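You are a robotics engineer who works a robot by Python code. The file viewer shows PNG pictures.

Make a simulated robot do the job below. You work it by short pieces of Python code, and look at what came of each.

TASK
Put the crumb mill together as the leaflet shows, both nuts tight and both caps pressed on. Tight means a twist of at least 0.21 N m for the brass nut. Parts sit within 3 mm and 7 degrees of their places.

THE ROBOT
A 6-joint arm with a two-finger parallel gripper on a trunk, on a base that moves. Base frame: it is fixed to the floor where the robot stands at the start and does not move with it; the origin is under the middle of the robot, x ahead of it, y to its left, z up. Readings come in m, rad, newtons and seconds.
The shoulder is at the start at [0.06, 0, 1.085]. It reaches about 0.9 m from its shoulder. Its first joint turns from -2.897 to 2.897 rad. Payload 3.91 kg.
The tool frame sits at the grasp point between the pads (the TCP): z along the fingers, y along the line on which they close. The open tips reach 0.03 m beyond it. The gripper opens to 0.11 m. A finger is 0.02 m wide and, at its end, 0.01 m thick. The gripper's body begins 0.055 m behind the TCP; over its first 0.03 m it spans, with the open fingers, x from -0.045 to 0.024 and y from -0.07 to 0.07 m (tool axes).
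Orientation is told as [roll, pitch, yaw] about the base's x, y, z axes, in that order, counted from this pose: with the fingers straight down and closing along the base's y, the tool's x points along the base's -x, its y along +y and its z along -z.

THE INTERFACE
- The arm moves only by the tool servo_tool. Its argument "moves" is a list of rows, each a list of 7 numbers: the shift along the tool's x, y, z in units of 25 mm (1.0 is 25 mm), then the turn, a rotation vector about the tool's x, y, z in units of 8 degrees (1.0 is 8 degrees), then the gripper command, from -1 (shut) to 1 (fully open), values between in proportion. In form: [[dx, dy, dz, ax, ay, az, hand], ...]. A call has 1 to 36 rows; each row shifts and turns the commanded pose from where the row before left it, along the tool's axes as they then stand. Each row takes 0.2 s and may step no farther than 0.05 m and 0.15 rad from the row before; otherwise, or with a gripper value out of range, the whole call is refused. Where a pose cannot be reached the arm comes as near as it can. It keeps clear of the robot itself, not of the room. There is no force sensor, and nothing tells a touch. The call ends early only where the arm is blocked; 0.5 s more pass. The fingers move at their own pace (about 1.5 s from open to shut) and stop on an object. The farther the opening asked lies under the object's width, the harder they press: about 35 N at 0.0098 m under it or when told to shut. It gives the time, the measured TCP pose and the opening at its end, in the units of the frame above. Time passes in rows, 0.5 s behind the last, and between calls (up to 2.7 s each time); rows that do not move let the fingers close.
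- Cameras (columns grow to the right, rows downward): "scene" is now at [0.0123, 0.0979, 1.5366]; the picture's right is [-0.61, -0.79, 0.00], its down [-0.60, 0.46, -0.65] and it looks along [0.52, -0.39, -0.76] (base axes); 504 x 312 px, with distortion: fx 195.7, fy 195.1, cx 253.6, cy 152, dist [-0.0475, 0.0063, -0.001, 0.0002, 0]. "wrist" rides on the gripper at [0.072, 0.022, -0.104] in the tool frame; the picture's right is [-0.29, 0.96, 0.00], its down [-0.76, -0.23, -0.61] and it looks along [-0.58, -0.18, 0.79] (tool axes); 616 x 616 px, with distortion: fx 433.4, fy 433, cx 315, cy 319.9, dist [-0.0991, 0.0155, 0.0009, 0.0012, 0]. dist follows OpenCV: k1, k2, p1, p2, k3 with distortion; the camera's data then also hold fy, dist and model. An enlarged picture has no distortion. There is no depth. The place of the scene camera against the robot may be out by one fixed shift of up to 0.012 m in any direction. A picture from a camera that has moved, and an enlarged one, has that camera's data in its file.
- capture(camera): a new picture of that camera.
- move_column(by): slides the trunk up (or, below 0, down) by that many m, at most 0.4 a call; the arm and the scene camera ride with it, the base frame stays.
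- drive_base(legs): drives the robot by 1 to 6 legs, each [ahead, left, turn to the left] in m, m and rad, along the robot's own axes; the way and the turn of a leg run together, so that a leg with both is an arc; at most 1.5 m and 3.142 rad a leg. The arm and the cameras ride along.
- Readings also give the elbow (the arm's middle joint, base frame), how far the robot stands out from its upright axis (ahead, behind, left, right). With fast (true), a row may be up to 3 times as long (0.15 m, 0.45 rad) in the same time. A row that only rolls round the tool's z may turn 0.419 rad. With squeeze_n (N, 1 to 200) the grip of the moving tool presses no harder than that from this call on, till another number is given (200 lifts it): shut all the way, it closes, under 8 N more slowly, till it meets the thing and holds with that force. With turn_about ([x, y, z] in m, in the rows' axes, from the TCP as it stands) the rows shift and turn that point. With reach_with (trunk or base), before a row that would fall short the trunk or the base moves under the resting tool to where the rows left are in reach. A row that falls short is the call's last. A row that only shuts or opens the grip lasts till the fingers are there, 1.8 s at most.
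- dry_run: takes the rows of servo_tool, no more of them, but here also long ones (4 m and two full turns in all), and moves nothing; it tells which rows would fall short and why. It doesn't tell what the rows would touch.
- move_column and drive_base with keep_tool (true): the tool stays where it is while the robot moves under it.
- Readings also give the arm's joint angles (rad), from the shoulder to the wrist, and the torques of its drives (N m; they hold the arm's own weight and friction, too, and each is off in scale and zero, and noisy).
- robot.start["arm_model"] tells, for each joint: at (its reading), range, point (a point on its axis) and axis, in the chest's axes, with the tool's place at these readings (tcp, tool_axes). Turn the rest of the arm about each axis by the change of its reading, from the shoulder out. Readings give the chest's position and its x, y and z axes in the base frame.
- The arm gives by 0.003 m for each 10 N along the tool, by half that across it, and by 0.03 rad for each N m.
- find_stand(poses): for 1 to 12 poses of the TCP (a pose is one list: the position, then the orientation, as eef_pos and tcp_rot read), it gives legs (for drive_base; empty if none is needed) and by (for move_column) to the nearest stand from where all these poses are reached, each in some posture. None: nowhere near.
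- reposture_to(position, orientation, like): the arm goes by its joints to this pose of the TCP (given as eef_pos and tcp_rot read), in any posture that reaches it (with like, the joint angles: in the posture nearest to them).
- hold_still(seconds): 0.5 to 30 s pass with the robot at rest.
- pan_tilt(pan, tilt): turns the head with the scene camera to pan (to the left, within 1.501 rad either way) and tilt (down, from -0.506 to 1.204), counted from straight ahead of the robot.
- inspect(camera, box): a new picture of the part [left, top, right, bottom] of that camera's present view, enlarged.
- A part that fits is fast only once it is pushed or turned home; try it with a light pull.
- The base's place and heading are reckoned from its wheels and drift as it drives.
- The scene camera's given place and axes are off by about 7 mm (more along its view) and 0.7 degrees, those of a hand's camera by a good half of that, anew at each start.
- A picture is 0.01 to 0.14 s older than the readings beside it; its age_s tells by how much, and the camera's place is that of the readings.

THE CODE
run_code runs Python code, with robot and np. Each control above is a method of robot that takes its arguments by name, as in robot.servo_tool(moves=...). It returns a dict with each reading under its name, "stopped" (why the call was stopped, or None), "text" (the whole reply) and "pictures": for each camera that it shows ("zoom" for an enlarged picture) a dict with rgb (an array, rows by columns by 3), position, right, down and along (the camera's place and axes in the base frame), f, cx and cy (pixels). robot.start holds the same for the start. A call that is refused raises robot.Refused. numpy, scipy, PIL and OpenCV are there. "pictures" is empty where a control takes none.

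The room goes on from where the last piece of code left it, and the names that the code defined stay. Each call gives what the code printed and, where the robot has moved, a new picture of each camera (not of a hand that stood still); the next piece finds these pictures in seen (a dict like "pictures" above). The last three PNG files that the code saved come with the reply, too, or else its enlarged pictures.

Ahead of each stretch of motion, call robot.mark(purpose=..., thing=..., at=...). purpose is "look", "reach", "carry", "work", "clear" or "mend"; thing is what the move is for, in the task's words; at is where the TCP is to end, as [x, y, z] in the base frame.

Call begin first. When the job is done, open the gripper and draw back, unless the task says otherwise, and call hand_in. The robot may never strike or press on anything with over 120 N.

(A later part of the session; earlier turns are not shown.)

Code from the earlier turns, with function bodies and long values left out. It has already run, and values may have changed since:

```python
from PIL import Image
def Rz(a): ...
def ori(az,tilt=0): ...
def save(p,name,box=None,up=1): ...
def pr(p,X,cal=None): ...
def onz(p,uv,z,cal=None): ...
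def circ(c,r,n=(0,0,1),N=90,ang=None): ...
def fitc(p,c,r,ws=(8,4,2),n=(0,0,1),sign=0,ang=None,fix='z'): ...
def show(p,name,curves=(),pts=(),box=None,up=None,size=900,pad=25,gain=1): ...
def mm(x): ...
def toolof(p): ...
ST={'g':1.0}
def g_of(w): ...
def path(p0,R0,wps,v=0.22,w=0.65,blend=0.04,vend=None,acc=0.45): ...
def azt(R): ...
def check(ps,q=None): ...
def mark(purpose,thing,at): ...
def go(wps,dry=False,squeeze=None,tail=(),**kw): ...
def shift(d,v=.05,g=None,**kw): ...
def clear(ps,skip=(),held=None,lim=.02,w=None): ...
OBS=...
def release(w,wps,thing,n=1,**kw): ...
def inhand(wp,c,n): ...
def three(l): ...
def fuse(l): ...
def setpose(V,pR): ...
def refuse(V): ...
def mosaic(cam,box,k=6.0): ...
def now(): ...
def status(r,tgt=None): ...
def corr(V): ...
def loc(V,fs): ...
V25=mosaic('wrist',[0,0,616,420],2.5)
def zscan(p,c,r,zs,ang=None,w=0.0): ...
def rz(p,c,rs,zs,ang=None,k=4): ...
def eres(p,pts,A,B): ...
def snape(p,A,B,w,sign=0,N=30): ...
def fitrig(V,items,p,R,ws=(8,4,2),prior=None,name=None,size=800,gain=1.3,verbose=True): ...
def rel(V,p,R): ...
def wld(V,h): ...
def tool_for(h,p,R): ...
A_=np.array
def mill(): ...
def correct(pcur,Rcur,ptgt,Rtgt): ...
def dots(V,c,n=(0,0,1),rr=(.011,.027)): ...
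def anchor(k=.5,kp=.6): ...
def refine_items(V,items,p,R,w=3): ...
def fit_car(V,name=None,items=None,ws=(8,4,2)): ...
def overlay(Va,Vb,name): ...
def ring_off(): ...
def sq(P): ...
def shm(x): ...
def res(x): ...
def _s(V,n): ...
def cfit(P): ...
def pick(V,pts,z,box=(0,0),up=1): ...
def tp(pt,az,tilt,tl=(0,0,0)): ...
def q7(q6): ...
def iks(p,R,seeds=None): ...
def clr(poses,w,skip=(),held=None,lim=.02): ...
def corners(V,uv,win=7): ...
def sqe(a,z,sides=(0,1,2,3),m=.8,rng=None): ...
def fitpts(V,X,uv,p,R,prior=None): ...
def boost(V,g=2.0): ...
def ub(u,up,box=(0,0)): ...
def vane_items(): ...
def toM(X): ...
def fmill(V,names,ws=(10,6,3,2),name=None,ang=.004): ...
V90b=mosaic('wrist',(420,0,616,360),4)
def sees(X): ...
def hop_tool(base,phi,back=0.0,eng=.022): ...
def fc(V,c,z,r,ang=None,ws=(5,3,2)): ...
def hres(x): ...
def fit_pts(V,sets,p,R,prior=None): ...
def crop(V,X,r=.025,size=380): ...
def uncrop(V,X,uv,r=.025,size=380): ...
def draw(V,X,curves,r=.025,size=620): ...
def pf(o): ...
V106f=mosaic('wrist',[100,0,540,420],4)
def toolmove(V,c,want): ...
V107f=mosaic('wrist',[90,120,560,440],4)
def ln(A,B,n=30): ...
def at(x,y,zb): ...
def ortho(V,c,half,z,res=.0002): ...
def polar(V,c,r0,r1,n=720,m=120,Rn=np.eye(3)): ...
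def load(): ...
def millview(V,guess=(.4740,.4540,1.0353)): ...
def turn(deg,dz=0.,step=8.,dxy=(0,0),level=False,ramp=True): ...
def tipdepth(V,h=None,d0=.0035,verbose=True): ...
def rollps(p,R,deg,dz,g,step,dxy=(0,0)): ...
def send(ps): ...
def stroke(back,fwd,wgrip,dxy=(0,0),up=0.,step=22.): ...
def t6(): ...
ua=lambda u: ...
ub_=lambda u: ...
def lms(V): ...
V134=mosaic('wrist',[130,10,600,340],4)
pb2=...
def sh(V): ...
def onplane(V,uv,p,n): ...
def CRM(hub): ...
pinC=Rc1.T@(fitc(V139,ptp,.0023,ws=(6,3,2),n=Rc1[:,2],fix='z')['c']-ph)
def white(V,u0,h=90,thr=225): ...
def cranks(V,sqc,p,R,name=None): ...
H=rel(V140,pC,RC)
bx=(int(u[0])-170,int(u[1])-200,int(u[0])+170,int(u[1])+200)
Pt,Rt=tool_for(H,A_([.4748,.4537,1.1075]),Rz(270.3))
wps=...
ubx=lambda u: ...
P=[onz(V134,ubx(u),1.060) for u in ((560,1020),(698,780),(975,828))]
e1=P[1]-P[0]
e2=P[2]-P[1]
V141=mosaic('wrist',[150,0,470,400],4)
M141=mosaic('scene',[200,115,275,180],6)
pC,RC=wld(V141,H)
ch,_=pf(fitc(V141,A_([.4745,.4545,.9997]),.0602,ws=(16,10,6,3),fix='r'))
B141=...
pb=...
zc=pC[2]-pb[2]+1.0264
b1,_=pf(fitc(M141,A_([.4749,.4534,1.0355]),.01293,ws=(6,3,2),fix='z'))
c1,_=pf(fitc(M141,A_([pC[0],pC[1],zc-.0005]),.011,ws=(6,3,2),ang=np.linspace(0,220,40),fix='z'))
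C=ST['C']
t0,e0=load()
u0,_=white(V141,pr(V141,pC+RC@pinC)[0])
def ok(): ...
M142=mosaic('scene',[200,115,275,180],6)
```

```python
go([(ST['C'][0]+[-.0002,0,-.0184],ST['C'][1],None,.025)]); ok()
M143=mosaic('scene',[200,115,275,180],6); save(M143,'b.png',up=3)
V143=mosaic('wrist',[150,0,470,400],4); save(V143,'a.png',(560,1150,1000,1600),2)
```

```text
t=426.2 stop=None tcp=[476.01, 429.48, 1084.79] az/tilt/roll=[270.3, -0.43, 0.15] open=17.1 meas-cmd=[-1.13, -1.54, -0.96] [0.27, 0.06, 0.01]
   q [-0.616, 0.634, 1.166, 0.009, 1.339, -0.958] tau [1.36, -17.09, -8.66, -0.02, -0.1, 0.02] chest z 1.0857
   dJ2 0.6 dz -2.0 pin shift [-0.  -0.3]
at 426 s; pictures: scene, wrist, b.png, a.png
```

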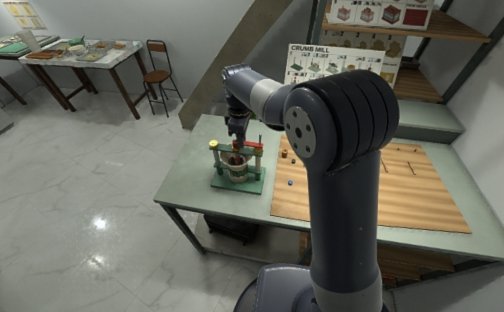

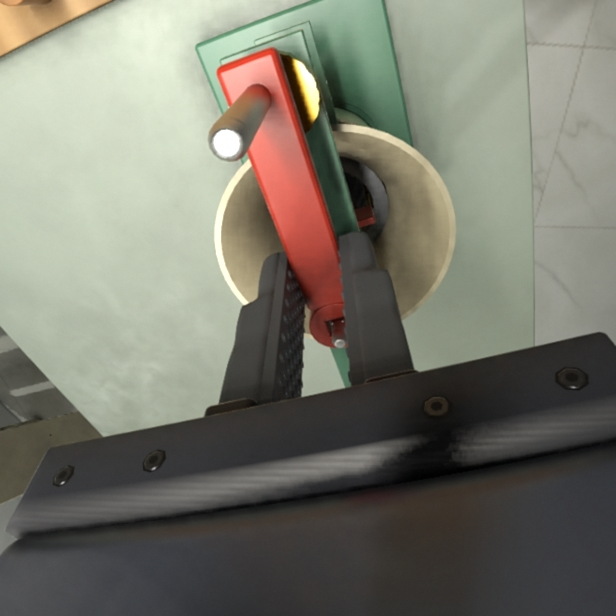

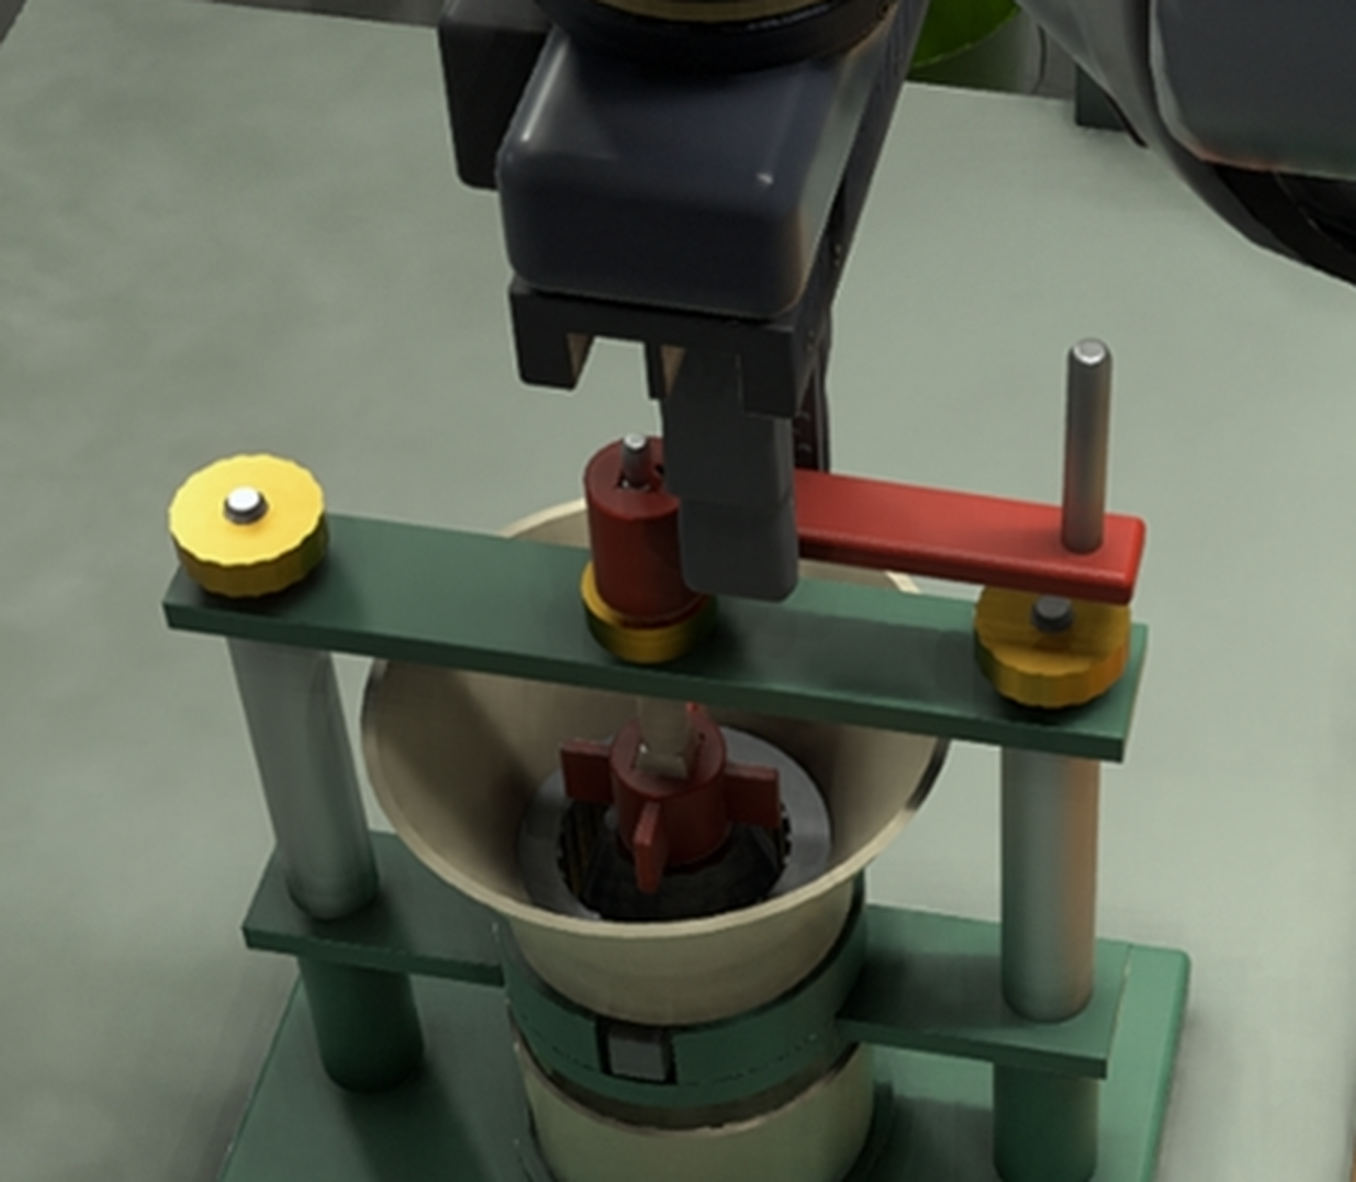

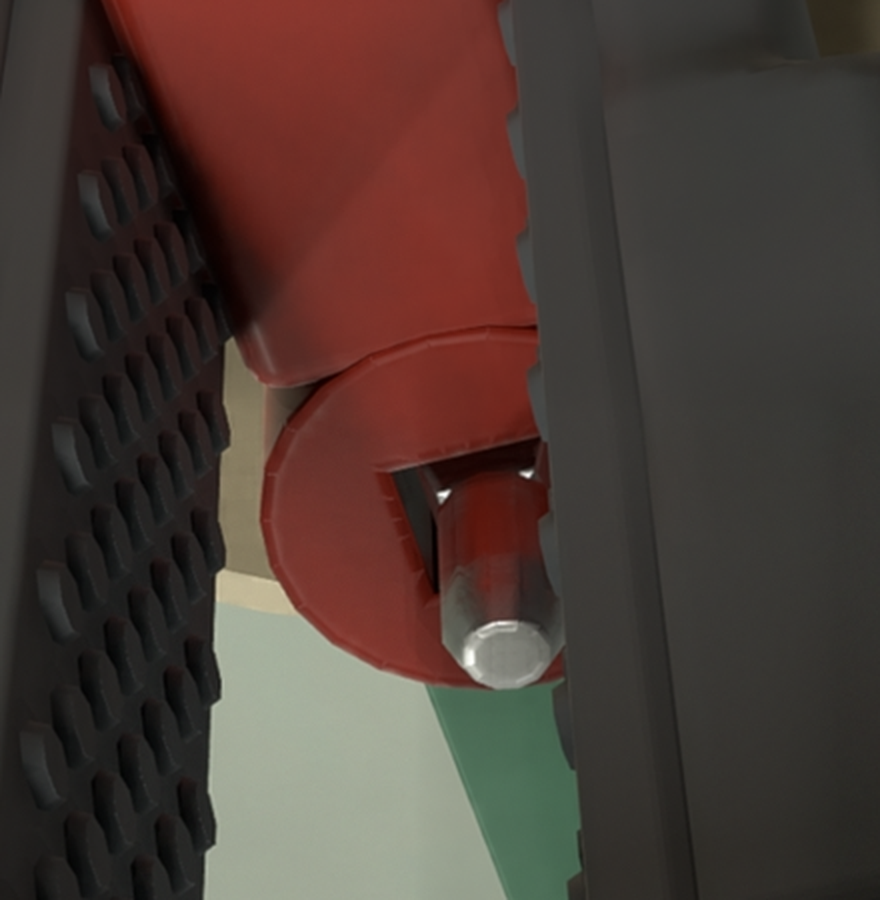

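```python
Xbl=[.4840,.2412,.853]; Xbk=[.6012,.2357,.854]; Xw=[.6281,.2789,.865]
Image.fromarray(np.vstack([np.hstack([crop(V,X,r_,620) for V in (V106f,V107f,V25)]) for X,r_ in ((Xbl,.018),(Xbk,.018),(Xw,.035))])).save('a.png')
print([s[0] for s in sees(Xbl) if s[1]=='wrist'],[s[0] for s in sees(Xbk) if s[1]=='wrist'],[s[0] for s in sees(Xw) if s[1]=='wrist'])
```

```text
['V21b', 'V25', 'V50b', 'V87c', 'V90b', 'V91', 'V92', 'V93', 'V106f', 'V107f', 'V125', 'V128', 'V87d', 'V21d'] ['V21b', 'V24', 'V25', 'V50b', 'V87b', 'V87c', 'V90b', 'V106f', 'V107f', 'V124', 'V125', 'V128', 'V87d', 'V21d'] ['V21b', 'V29', 'V80b', 'V87c', 'V90b', 'V106f', 'V107f', 'V124', 'V128', 'V87d', 'V21d']
at 426 s; pictures: a.png
```

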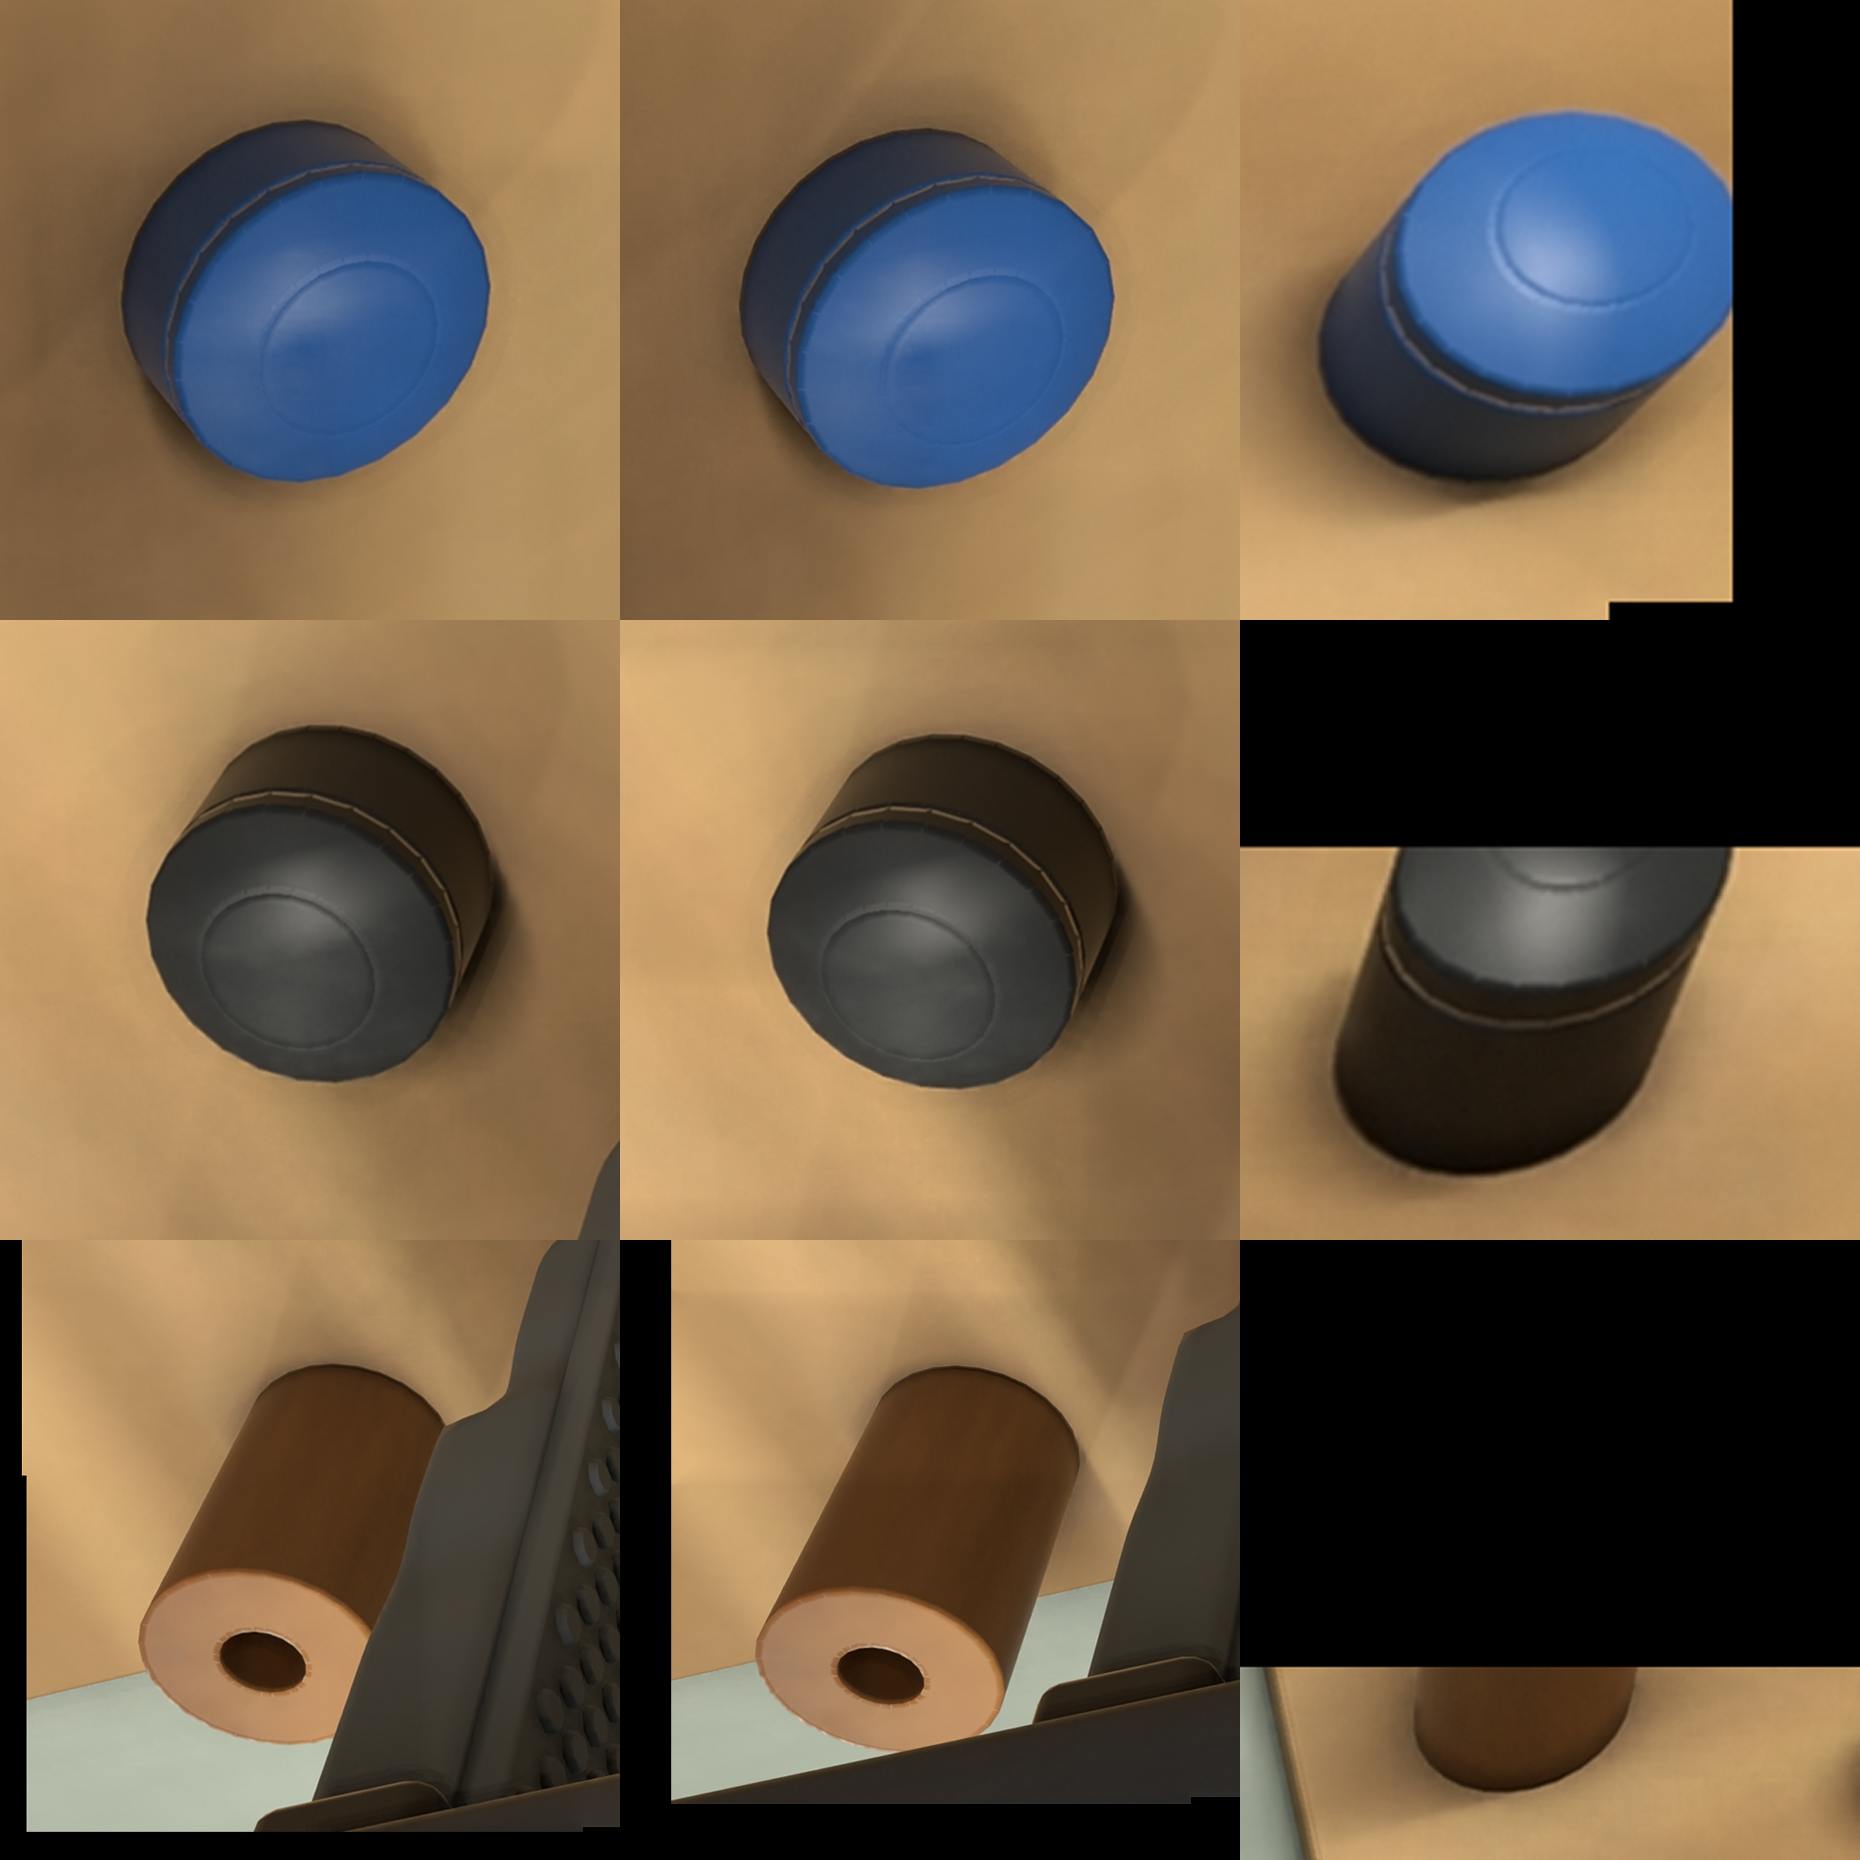

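```python
def camang(V,X): d=V['position']-A_(X); return np.degrees(np.arctan2(d[1],d[0]))
def capfit(V,X,r,ztop,zb=.8458):
    a=camang(V,X); X=A_([X[0],X[1],0])
    ot=fitc(V,X+[0,0,ztop],r,ws=(16,10,6,3,2),ang=np.linspace(a+100,a+260,50),fix='z')
    ob=fitc(V,X+[0,0,zb],r,ws=(16,10,6,3,2),ang=np.linspace(a-75,a+75,50),fix='z')
    # the height at which both rims share one axis
    u=pr(V,ot['c'])[0]; zs=np.arange(.85,.89,.00005); P=A_([onz(V,u,z) for z in zs]); k=np.argmin(np.linalg.norm(P[:,:2]-ob['c'][:2],axis=1))
    print('bottom',mm(ob['c']),'r %.2f f %.2f'%(ob['r']*1000,ob['frac']),'top',mm(P[k]),'r %.2f f %.2f'%(ot['r']*1000,ot['frac']),'h %.2f'%((zs[k]-zb)*1000)); return P[k],ob['c']
ims=[]
for X,r_,zt in ((Xbl,.009,.858),(Xbk,.009,.859),(Xw,.013,.8835)):
    row=[]
    for V in (V106f,V107f,V90b):
        t_,b_=capfit(V,X,r_,zt)
        row.append(draw(V,X,[circ(t_,r_),circ(b_,r_),circ(t_+[0,0,.002],.005)],r=.018 if r_<.01 else .035))
    ims.append(np.hstack(row))
Image.fromarray(np.vstack(ims)).save('a.png')
```

```text
bottom [484.31, 240.99, 845.8] r 8.96 f 1.00 top [484.3, 240.98, 857.65] r 8.92 f 1.00 h 11.85
bottom [484.3, 241.5, 845.8] r 8.97 f 1.00 top [484.27, 241.5, 857.65] r 8.92 f 1.00 h 11.85
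bottom [485.06, 240.63, 845.8] r 9.04 f 1.00 top [485.07, 240.63, 857.35] r 8.95 f 1.00 h 11.55
bottom [600.57, 235.25, 845.8] r 8.95 f 0.94 top [600.58, 235.24, 857.65] r 8.86 f 1.00 h 11.85
bottom [600.7, 235.85, 845.8] r 8.97 f 0.94 top [600.7, 235.83, 857.75] r 8.84 f 1.00 h 11.95
bottom [601.69, 235.01, 845.8] r 8.95 f 1.00 top [601.67, 235.01, 857.6] r 8.88 f 1.00 h 11.80
bottom [627.94, 278.65, 845.8] r 12.94 f 0.82 top [627.92, 278.69, 883.4] r 13.10 f 0.80 h 37.60
bottom [628.11, 279.35, 845.8] r 12.96 f 1.00 top [628.11, 279.35, 883.5] r 13.06 f 0.66 h 37.70
bottom [629.08, 278.54, 845.8] r 13.00 f 1.00 top [629.07, 278.54, 883.65] r 13.00 f 1.00 h 37.85
at 426 s; pictures: a.png
```

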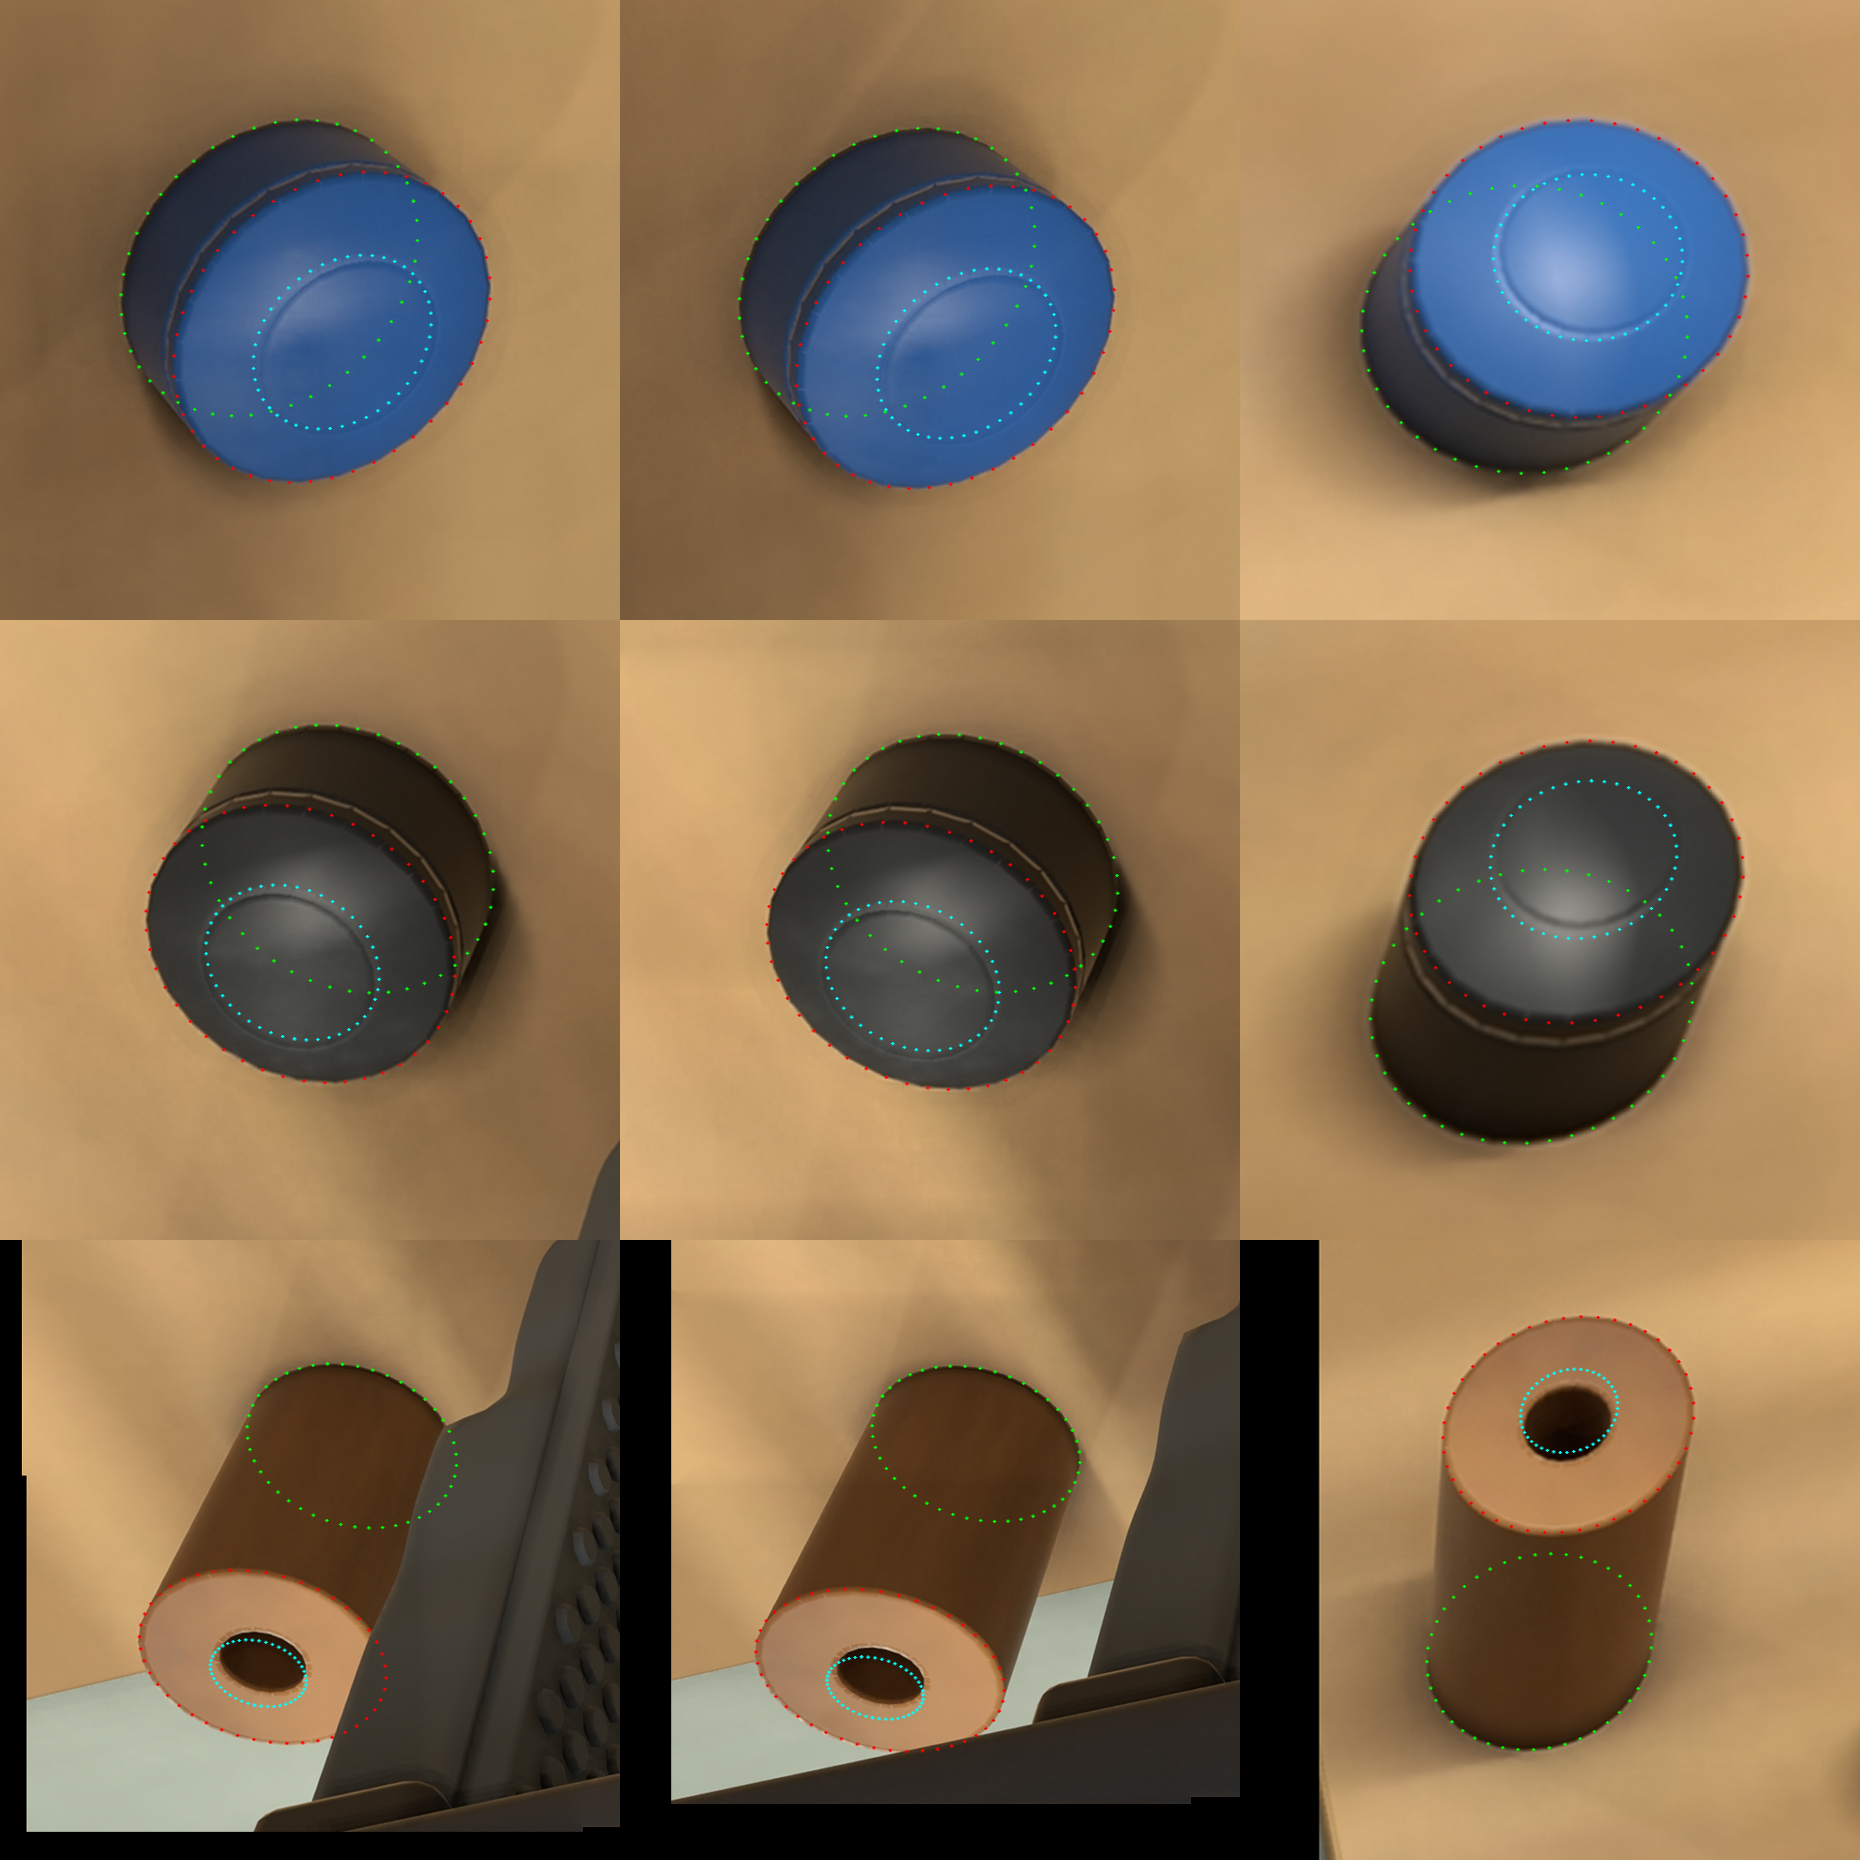

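```python
OBS['hubM']=(.4749,.4538,.011,1.03,1.0645); OBS['pinM']=(.4753,.3688,.004,1.06,1.112)
for i,y in enumerate(np.arange(.015,.09,.012)): OBS['armM%d'%i]=(.475,.4538-y,.009,1.055,1.0645)
OBS['blue']=(.4847,.2405,.009,0,.8615); OBS['black']=(.6012,.2348,.009,0,.8615); OBS['wood']=(.6285,.2783,.013,0,.8842)
cB=A_([.4847,.2405,.8577]); C=ST['C']; Rb=ori(270)
wps=[(C[0]+[0,0,.028],C[1],None),(A_([.535,.375,1.11]),Rb,None),(A_([.495,.255,1.02]),Rb,None),(A_([cB[0],cB[1],.95]),Rb,None),(A_([cB[0],cB[1],.899]),Rb,None)]
ps=path(C[0],C[1],wps,blend=.025); print(len(ps)); clear(ps,w=.032,lim=.035); print(np.array(check(ps)).round(2)[::3])
```

```text
12
clearance mm: {'armM1/finger': (5.0, 0.0), 'armM0/finger': (5.0, 0.0), 'armM2/finger': (6.2, 0.0), 'hubM/finger': (7.9, 0.0), 'pinM/finger': (10.2, 0.17), 'blue/finger': (10.3, 0.97), 'shaft/finger': (13.6, 0.0), 'armM3/finger': (13.9, 0.0), 'armM4/finger': (16.2, 0.17), 'armM5/finger': (16.2, 0.17), 'armM6/finger': (16.3, 0.31), 'pinM/back': (18.1, 0.45), 'nutR/finger': (20.2, 0.34), 'pinM/body': (20.5, 0.38), 'table/finger': (25.0, 0.97), 'bar0/finger': (25.5, 0.38), 'rodR/finger': (29.0, 0.31), 'bushM/finger': (30.3, 0.0)}
[[-0.62  0.63  1.14  0.    1.37 -0.95  0.    0.03]
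 [-0.47  0.66  1.06  0.    1.42 -1.1   0.    0.07]
 [-0.32  0.57  1.42  0.    1.15 -1.25  0.    0.11]
 [-0.25  0.69  1.61  0.    0.84 -1.32  0.    0.1 ]]
at 426 s; pictures: none, as the robot has not moved
```

```python
wps=[(C[0]+[0,0,.03],C[1],None),(A_([.555,.385,1.12]),Rb,None),(A_([.505,.25,1.04]),Rb,None),(A_([cB[0],cB[1],.95]),Rb,None),(A_([cB[0],cB[1],.899]),Rb,None)]
ps=path(C[0],C[1],wps,blend=.025); clear(ps,w=.032,lim=.035,skip=('armM0','armM1','armM2','armM3','hubM','shaft'))
release(.032,[wps[0]],'crank')
V144=mosaic('wrist',[150,0,470,400],4)
anchor(kp=.5,k=0)
mark('reach','blue cap',A_([cB[0],cB[1],.879]))
go(wps[1:],blend=.03)
V145=mosaic('wrist',[230,130,420,340],4); t_,b_=capfit(V145,cB,.009,.8577)
Image.fromarray(draw(V145,cB,[circ(t_,.009),circ(b_,.009)],r=.03,size=900)).save('a.png')
M145=mosaic('scene',[200,115,275,180],6); save(M145,'b.png',up=3)
```

```text
clearance mm: {'blue/finger': (10.3, 0.97), 'armM4/finger': (23.5, 0.1), 'table/finger': (25.0, 0.97), 'pinM/finger': (25.1, 0.17), 'armM5/finger': (27.6, 0.1), 'pinM/body': (29.7, 0.41), 'bushM/finger': (31.8, 0.0), 'armM6/finger': (31.9, 0.34), 'pinM/back': (34.7, 0.48)}
t=427.7 stop=None tcp=[475.45, 430.69, 1115.89] az/tilt/roll=[270.37, -0.39, 0.15] open=32.3 meas-cmd=[-1.68, -0.33, 0.13] [0.23, 0.06, 0.08]
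   q [-0.62, 0.611, 1.107, 0.007, 1.421, -0.956] tau [1.18, -16.26, -9.72, 0.04, 0.12, -0.05] chest z 1.0856
t=431.3 stop=None tcp=[487.03, 241.18, 897.26] az/tilt/roll=[270.29, -0.0, -0.17] open=32.3 meas-cmd=[2.33, 0.68, -1.74] [0.0, -0.17, 0.29]
   q [-0.251, 0.77, 1.614, 0.0, 0.754, -1.321] tau [0.53, -16.29, -6.21, -0.03, 0.08, 0.02] chest z 1.0856
bottom [484.41, 241.45, 845.8] r 8.98 f 0.96 top [484.4, 241.45, 857.6] r 8.97 f 1.00 h 11.80
at 431 s; pictures: scene, wrist, a.png, b.png
```

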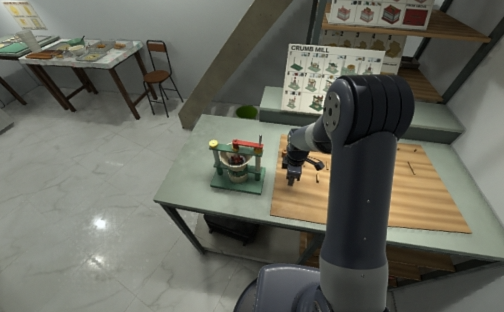

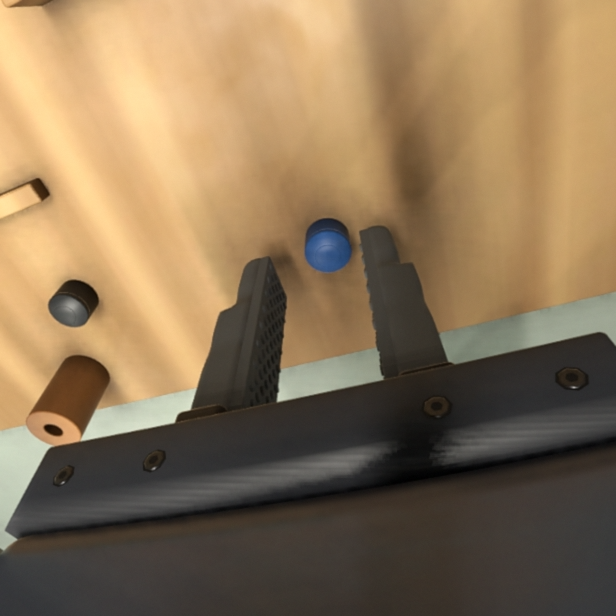

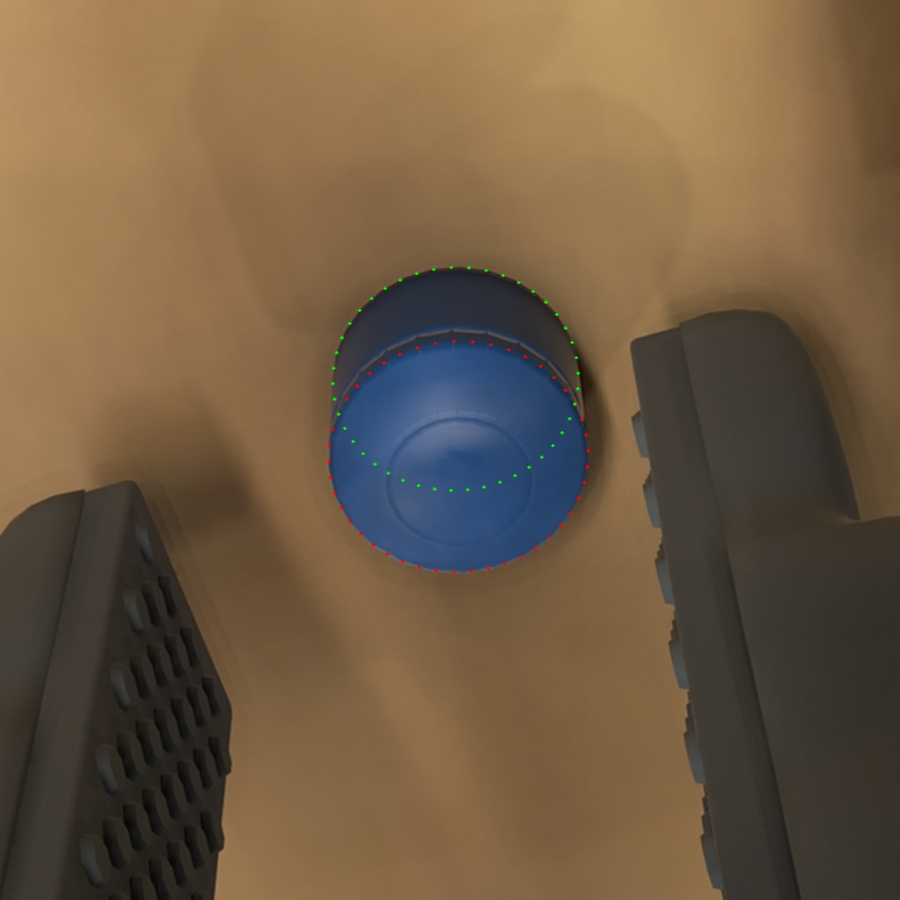

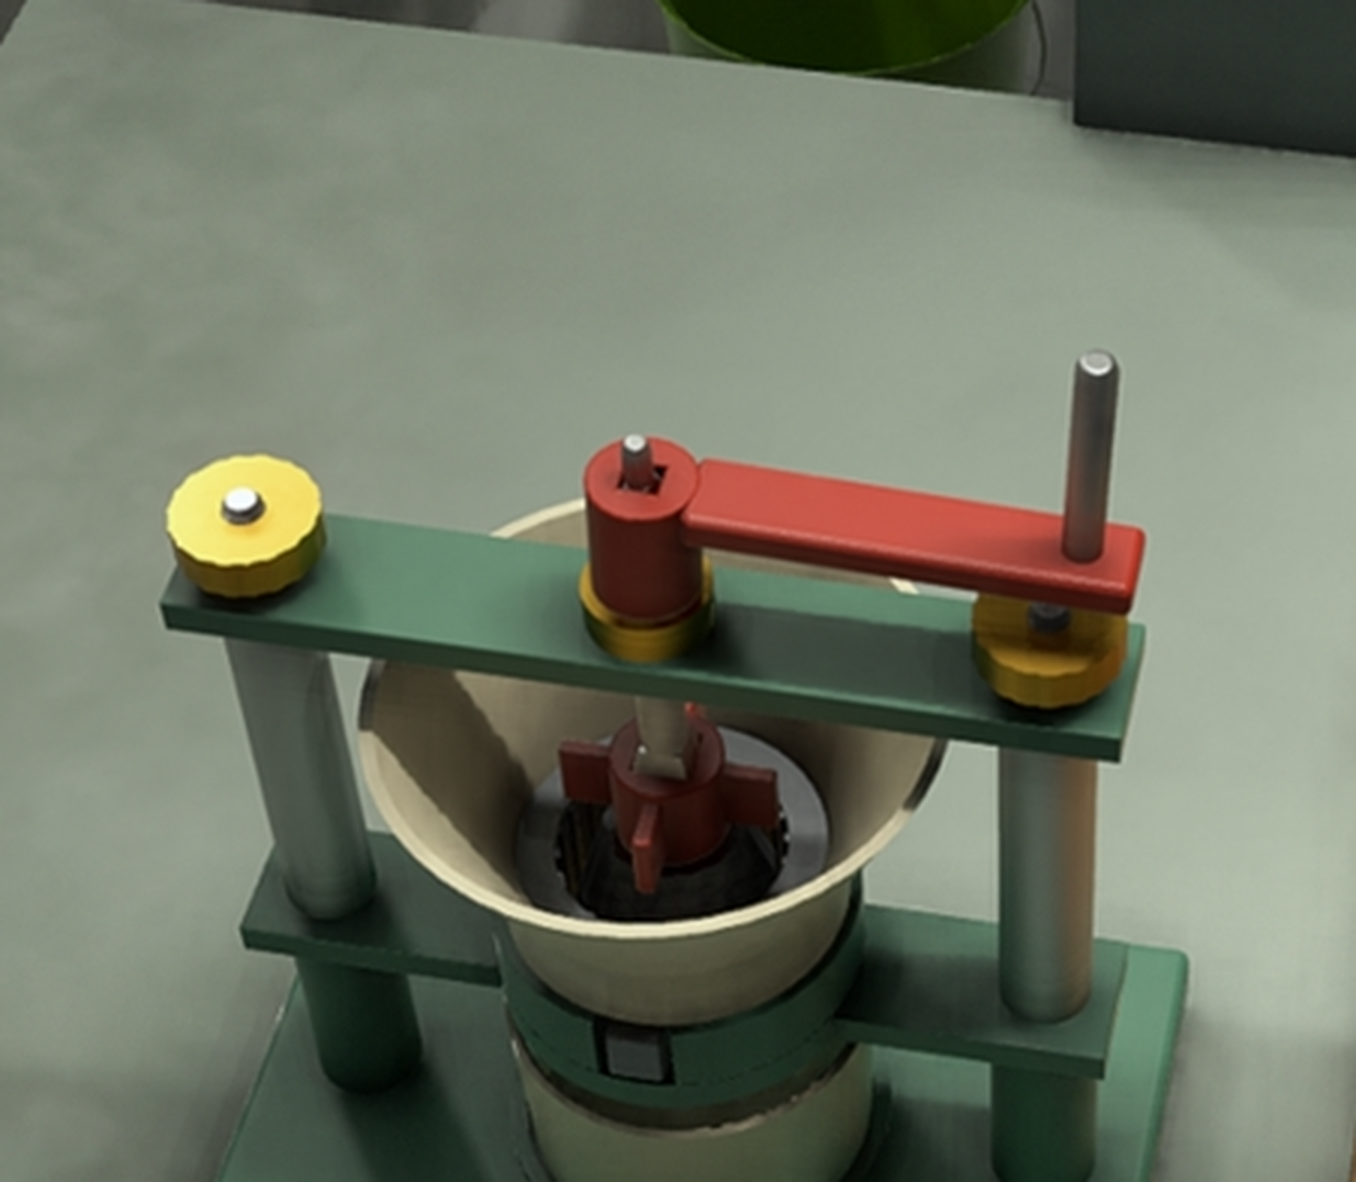

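```python
d=toolmove(V145,t_,[0,-.0002,.0212]); print(mm(d))
C=ST['C']; go([(C[0]+[d[0],d[1],d[2]*.4],C[1],g_of(.029),.05),(C[0]+d,C[1],g_of(.026),.04)],blend=.003,tail=[g_of(.008)])
V146=mosaic('wrist',[250,190,400,340],4)
def CAP(a): return [('c',A_([0,0,0.]),.00895,0,np.linspace(a+125,a+235,40)),('c',A_([0,0,-.01185]),.00897,0,np.linspace(a-60,a+60,40)),('c',A_([0,0,-.0013]),.00897,0,np.linspace(a-40,a+40,20))][:2]
a=camang(V146,t_); pK,RK=fitrig(V146,CAP(a),A_(toolof(V146)[0])+toolof(V146)[1]@[0,-.0002,.0212],np.eye(3),ws=(12,8,4,2),prior=[.002]*3+[.005]*3,name='a.png')[:2]
H=rel(V146,pK,RK); print(mm(H[0]))
```

```text
[-2.89, 0.27, -18.46]
t=433.0 stop=None tcp=[482.14, 241.02, 878.55] az/tilt/roll=[270.32, 0.2, 0.05] open=17.1 meas-cmd=[0.33, 0.26, -1.99] [-0.2, 0.05, 0.32]
   q [-0.255, 0.805, 1.63, -0.003, 0.709, -1.316] tau [1.2, -17.38, -5.21, 0.05, -0.07, -0.01] chest z 1.0856
rig [482.35, 240.58, 858.06] yaw -0.00 lean [-0.03 -0.01] [(40, 0.5, 0.2), (31, 1.0, -0.0)]
[0.37, -0.23, 20.49]
at 433 s; pictures: scene, wrist, a.png
```

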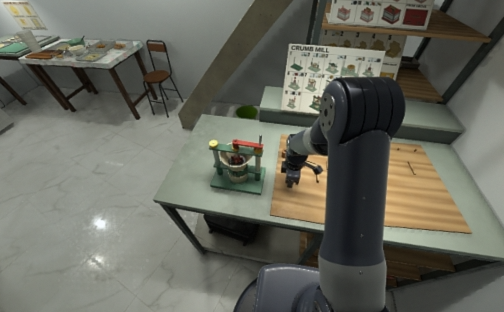

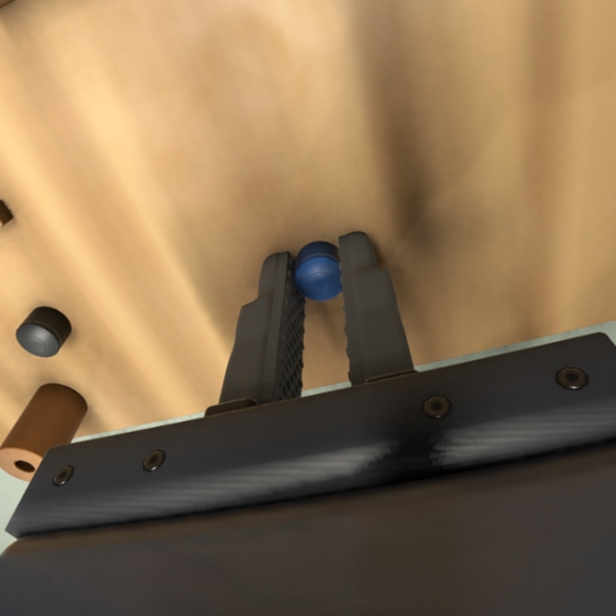

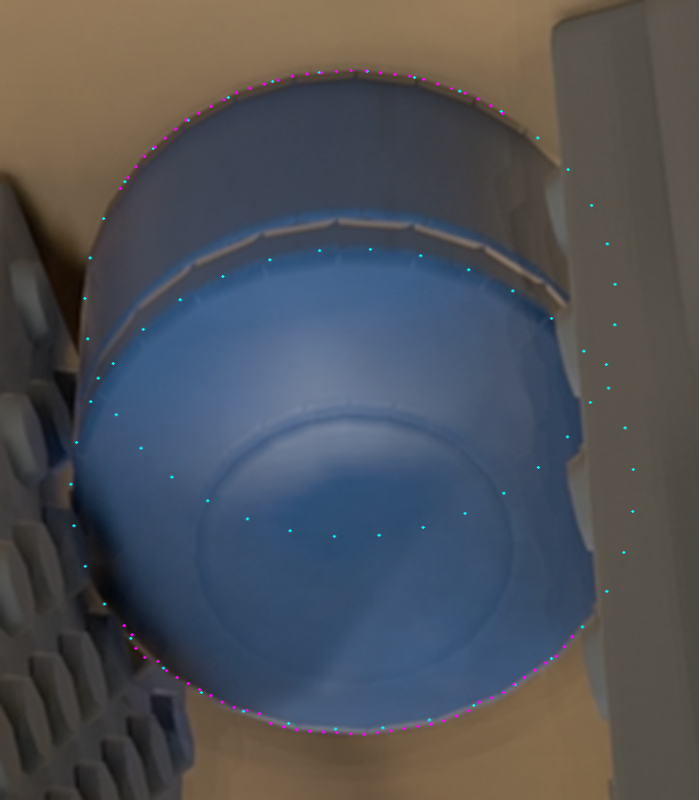

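```python
u,a=white(M145,pr(M145,A_([.4749,.4538,1.0735]))[0],h=8,thr=150); tS=onz(M145,u,1.0735); print('tip',mm(tS),a)
del OBS['blue']; anchor(kp=.5,k=.5); C=ST['C']
Pt,Rt=tool_for(H,A_([tS[0],tS[1],1.0735+.012+.005]),np.eye(3)); print(mm(Pt),azt(Rt))
wps=[(C[0]+[0,0,.06],C[1],None),(A_([.51,.255,1.05]),Rt,None),(A_([.56,.385,1.13]),Rt,None),(Pt+[0,0,.016],Rt,None),(Pt,Rt,None,.05)]
hp=np.vstack([H[0]+[.009*np.cos(a),.009*np.sin(a),.012] for a in np.linspace(0,6.28,9)])
ps=path(C[0],C[1],wps,blend=.03); print(len(ps)); clear(ps,w=.018,held=hp,lim=.03)
save(V144,'a.png')
```

```text
tip [475.01, 452.74, 1073.5] 28
[474.81, 453.19, 1110.99] (np.float64(270.32), np.float64(0.21), np.float64(0.08))
14
clearance mm: {'shaft/held': (4.5, 0.97), 'shaft/finger': (7.6, 0.97), 'table/held': (13.6, 0.0), 'hubM/held': (14.0, 0.97), 'armM0/held': (14.0, 0.97), 'table/finger': (16.1, 0.0), 'armM1/held': (16.1, 0.97), 'hubM/finger': (16.4, 0.97), 'armM0/finger': (16.5, 0.97), 'armM1/finger': (19.1, 0.97), 'armM2/held': (24.3, 0.97), 'armM2/finger': (26.5, 0.97)}
at 433 s; pictures: a.png
```

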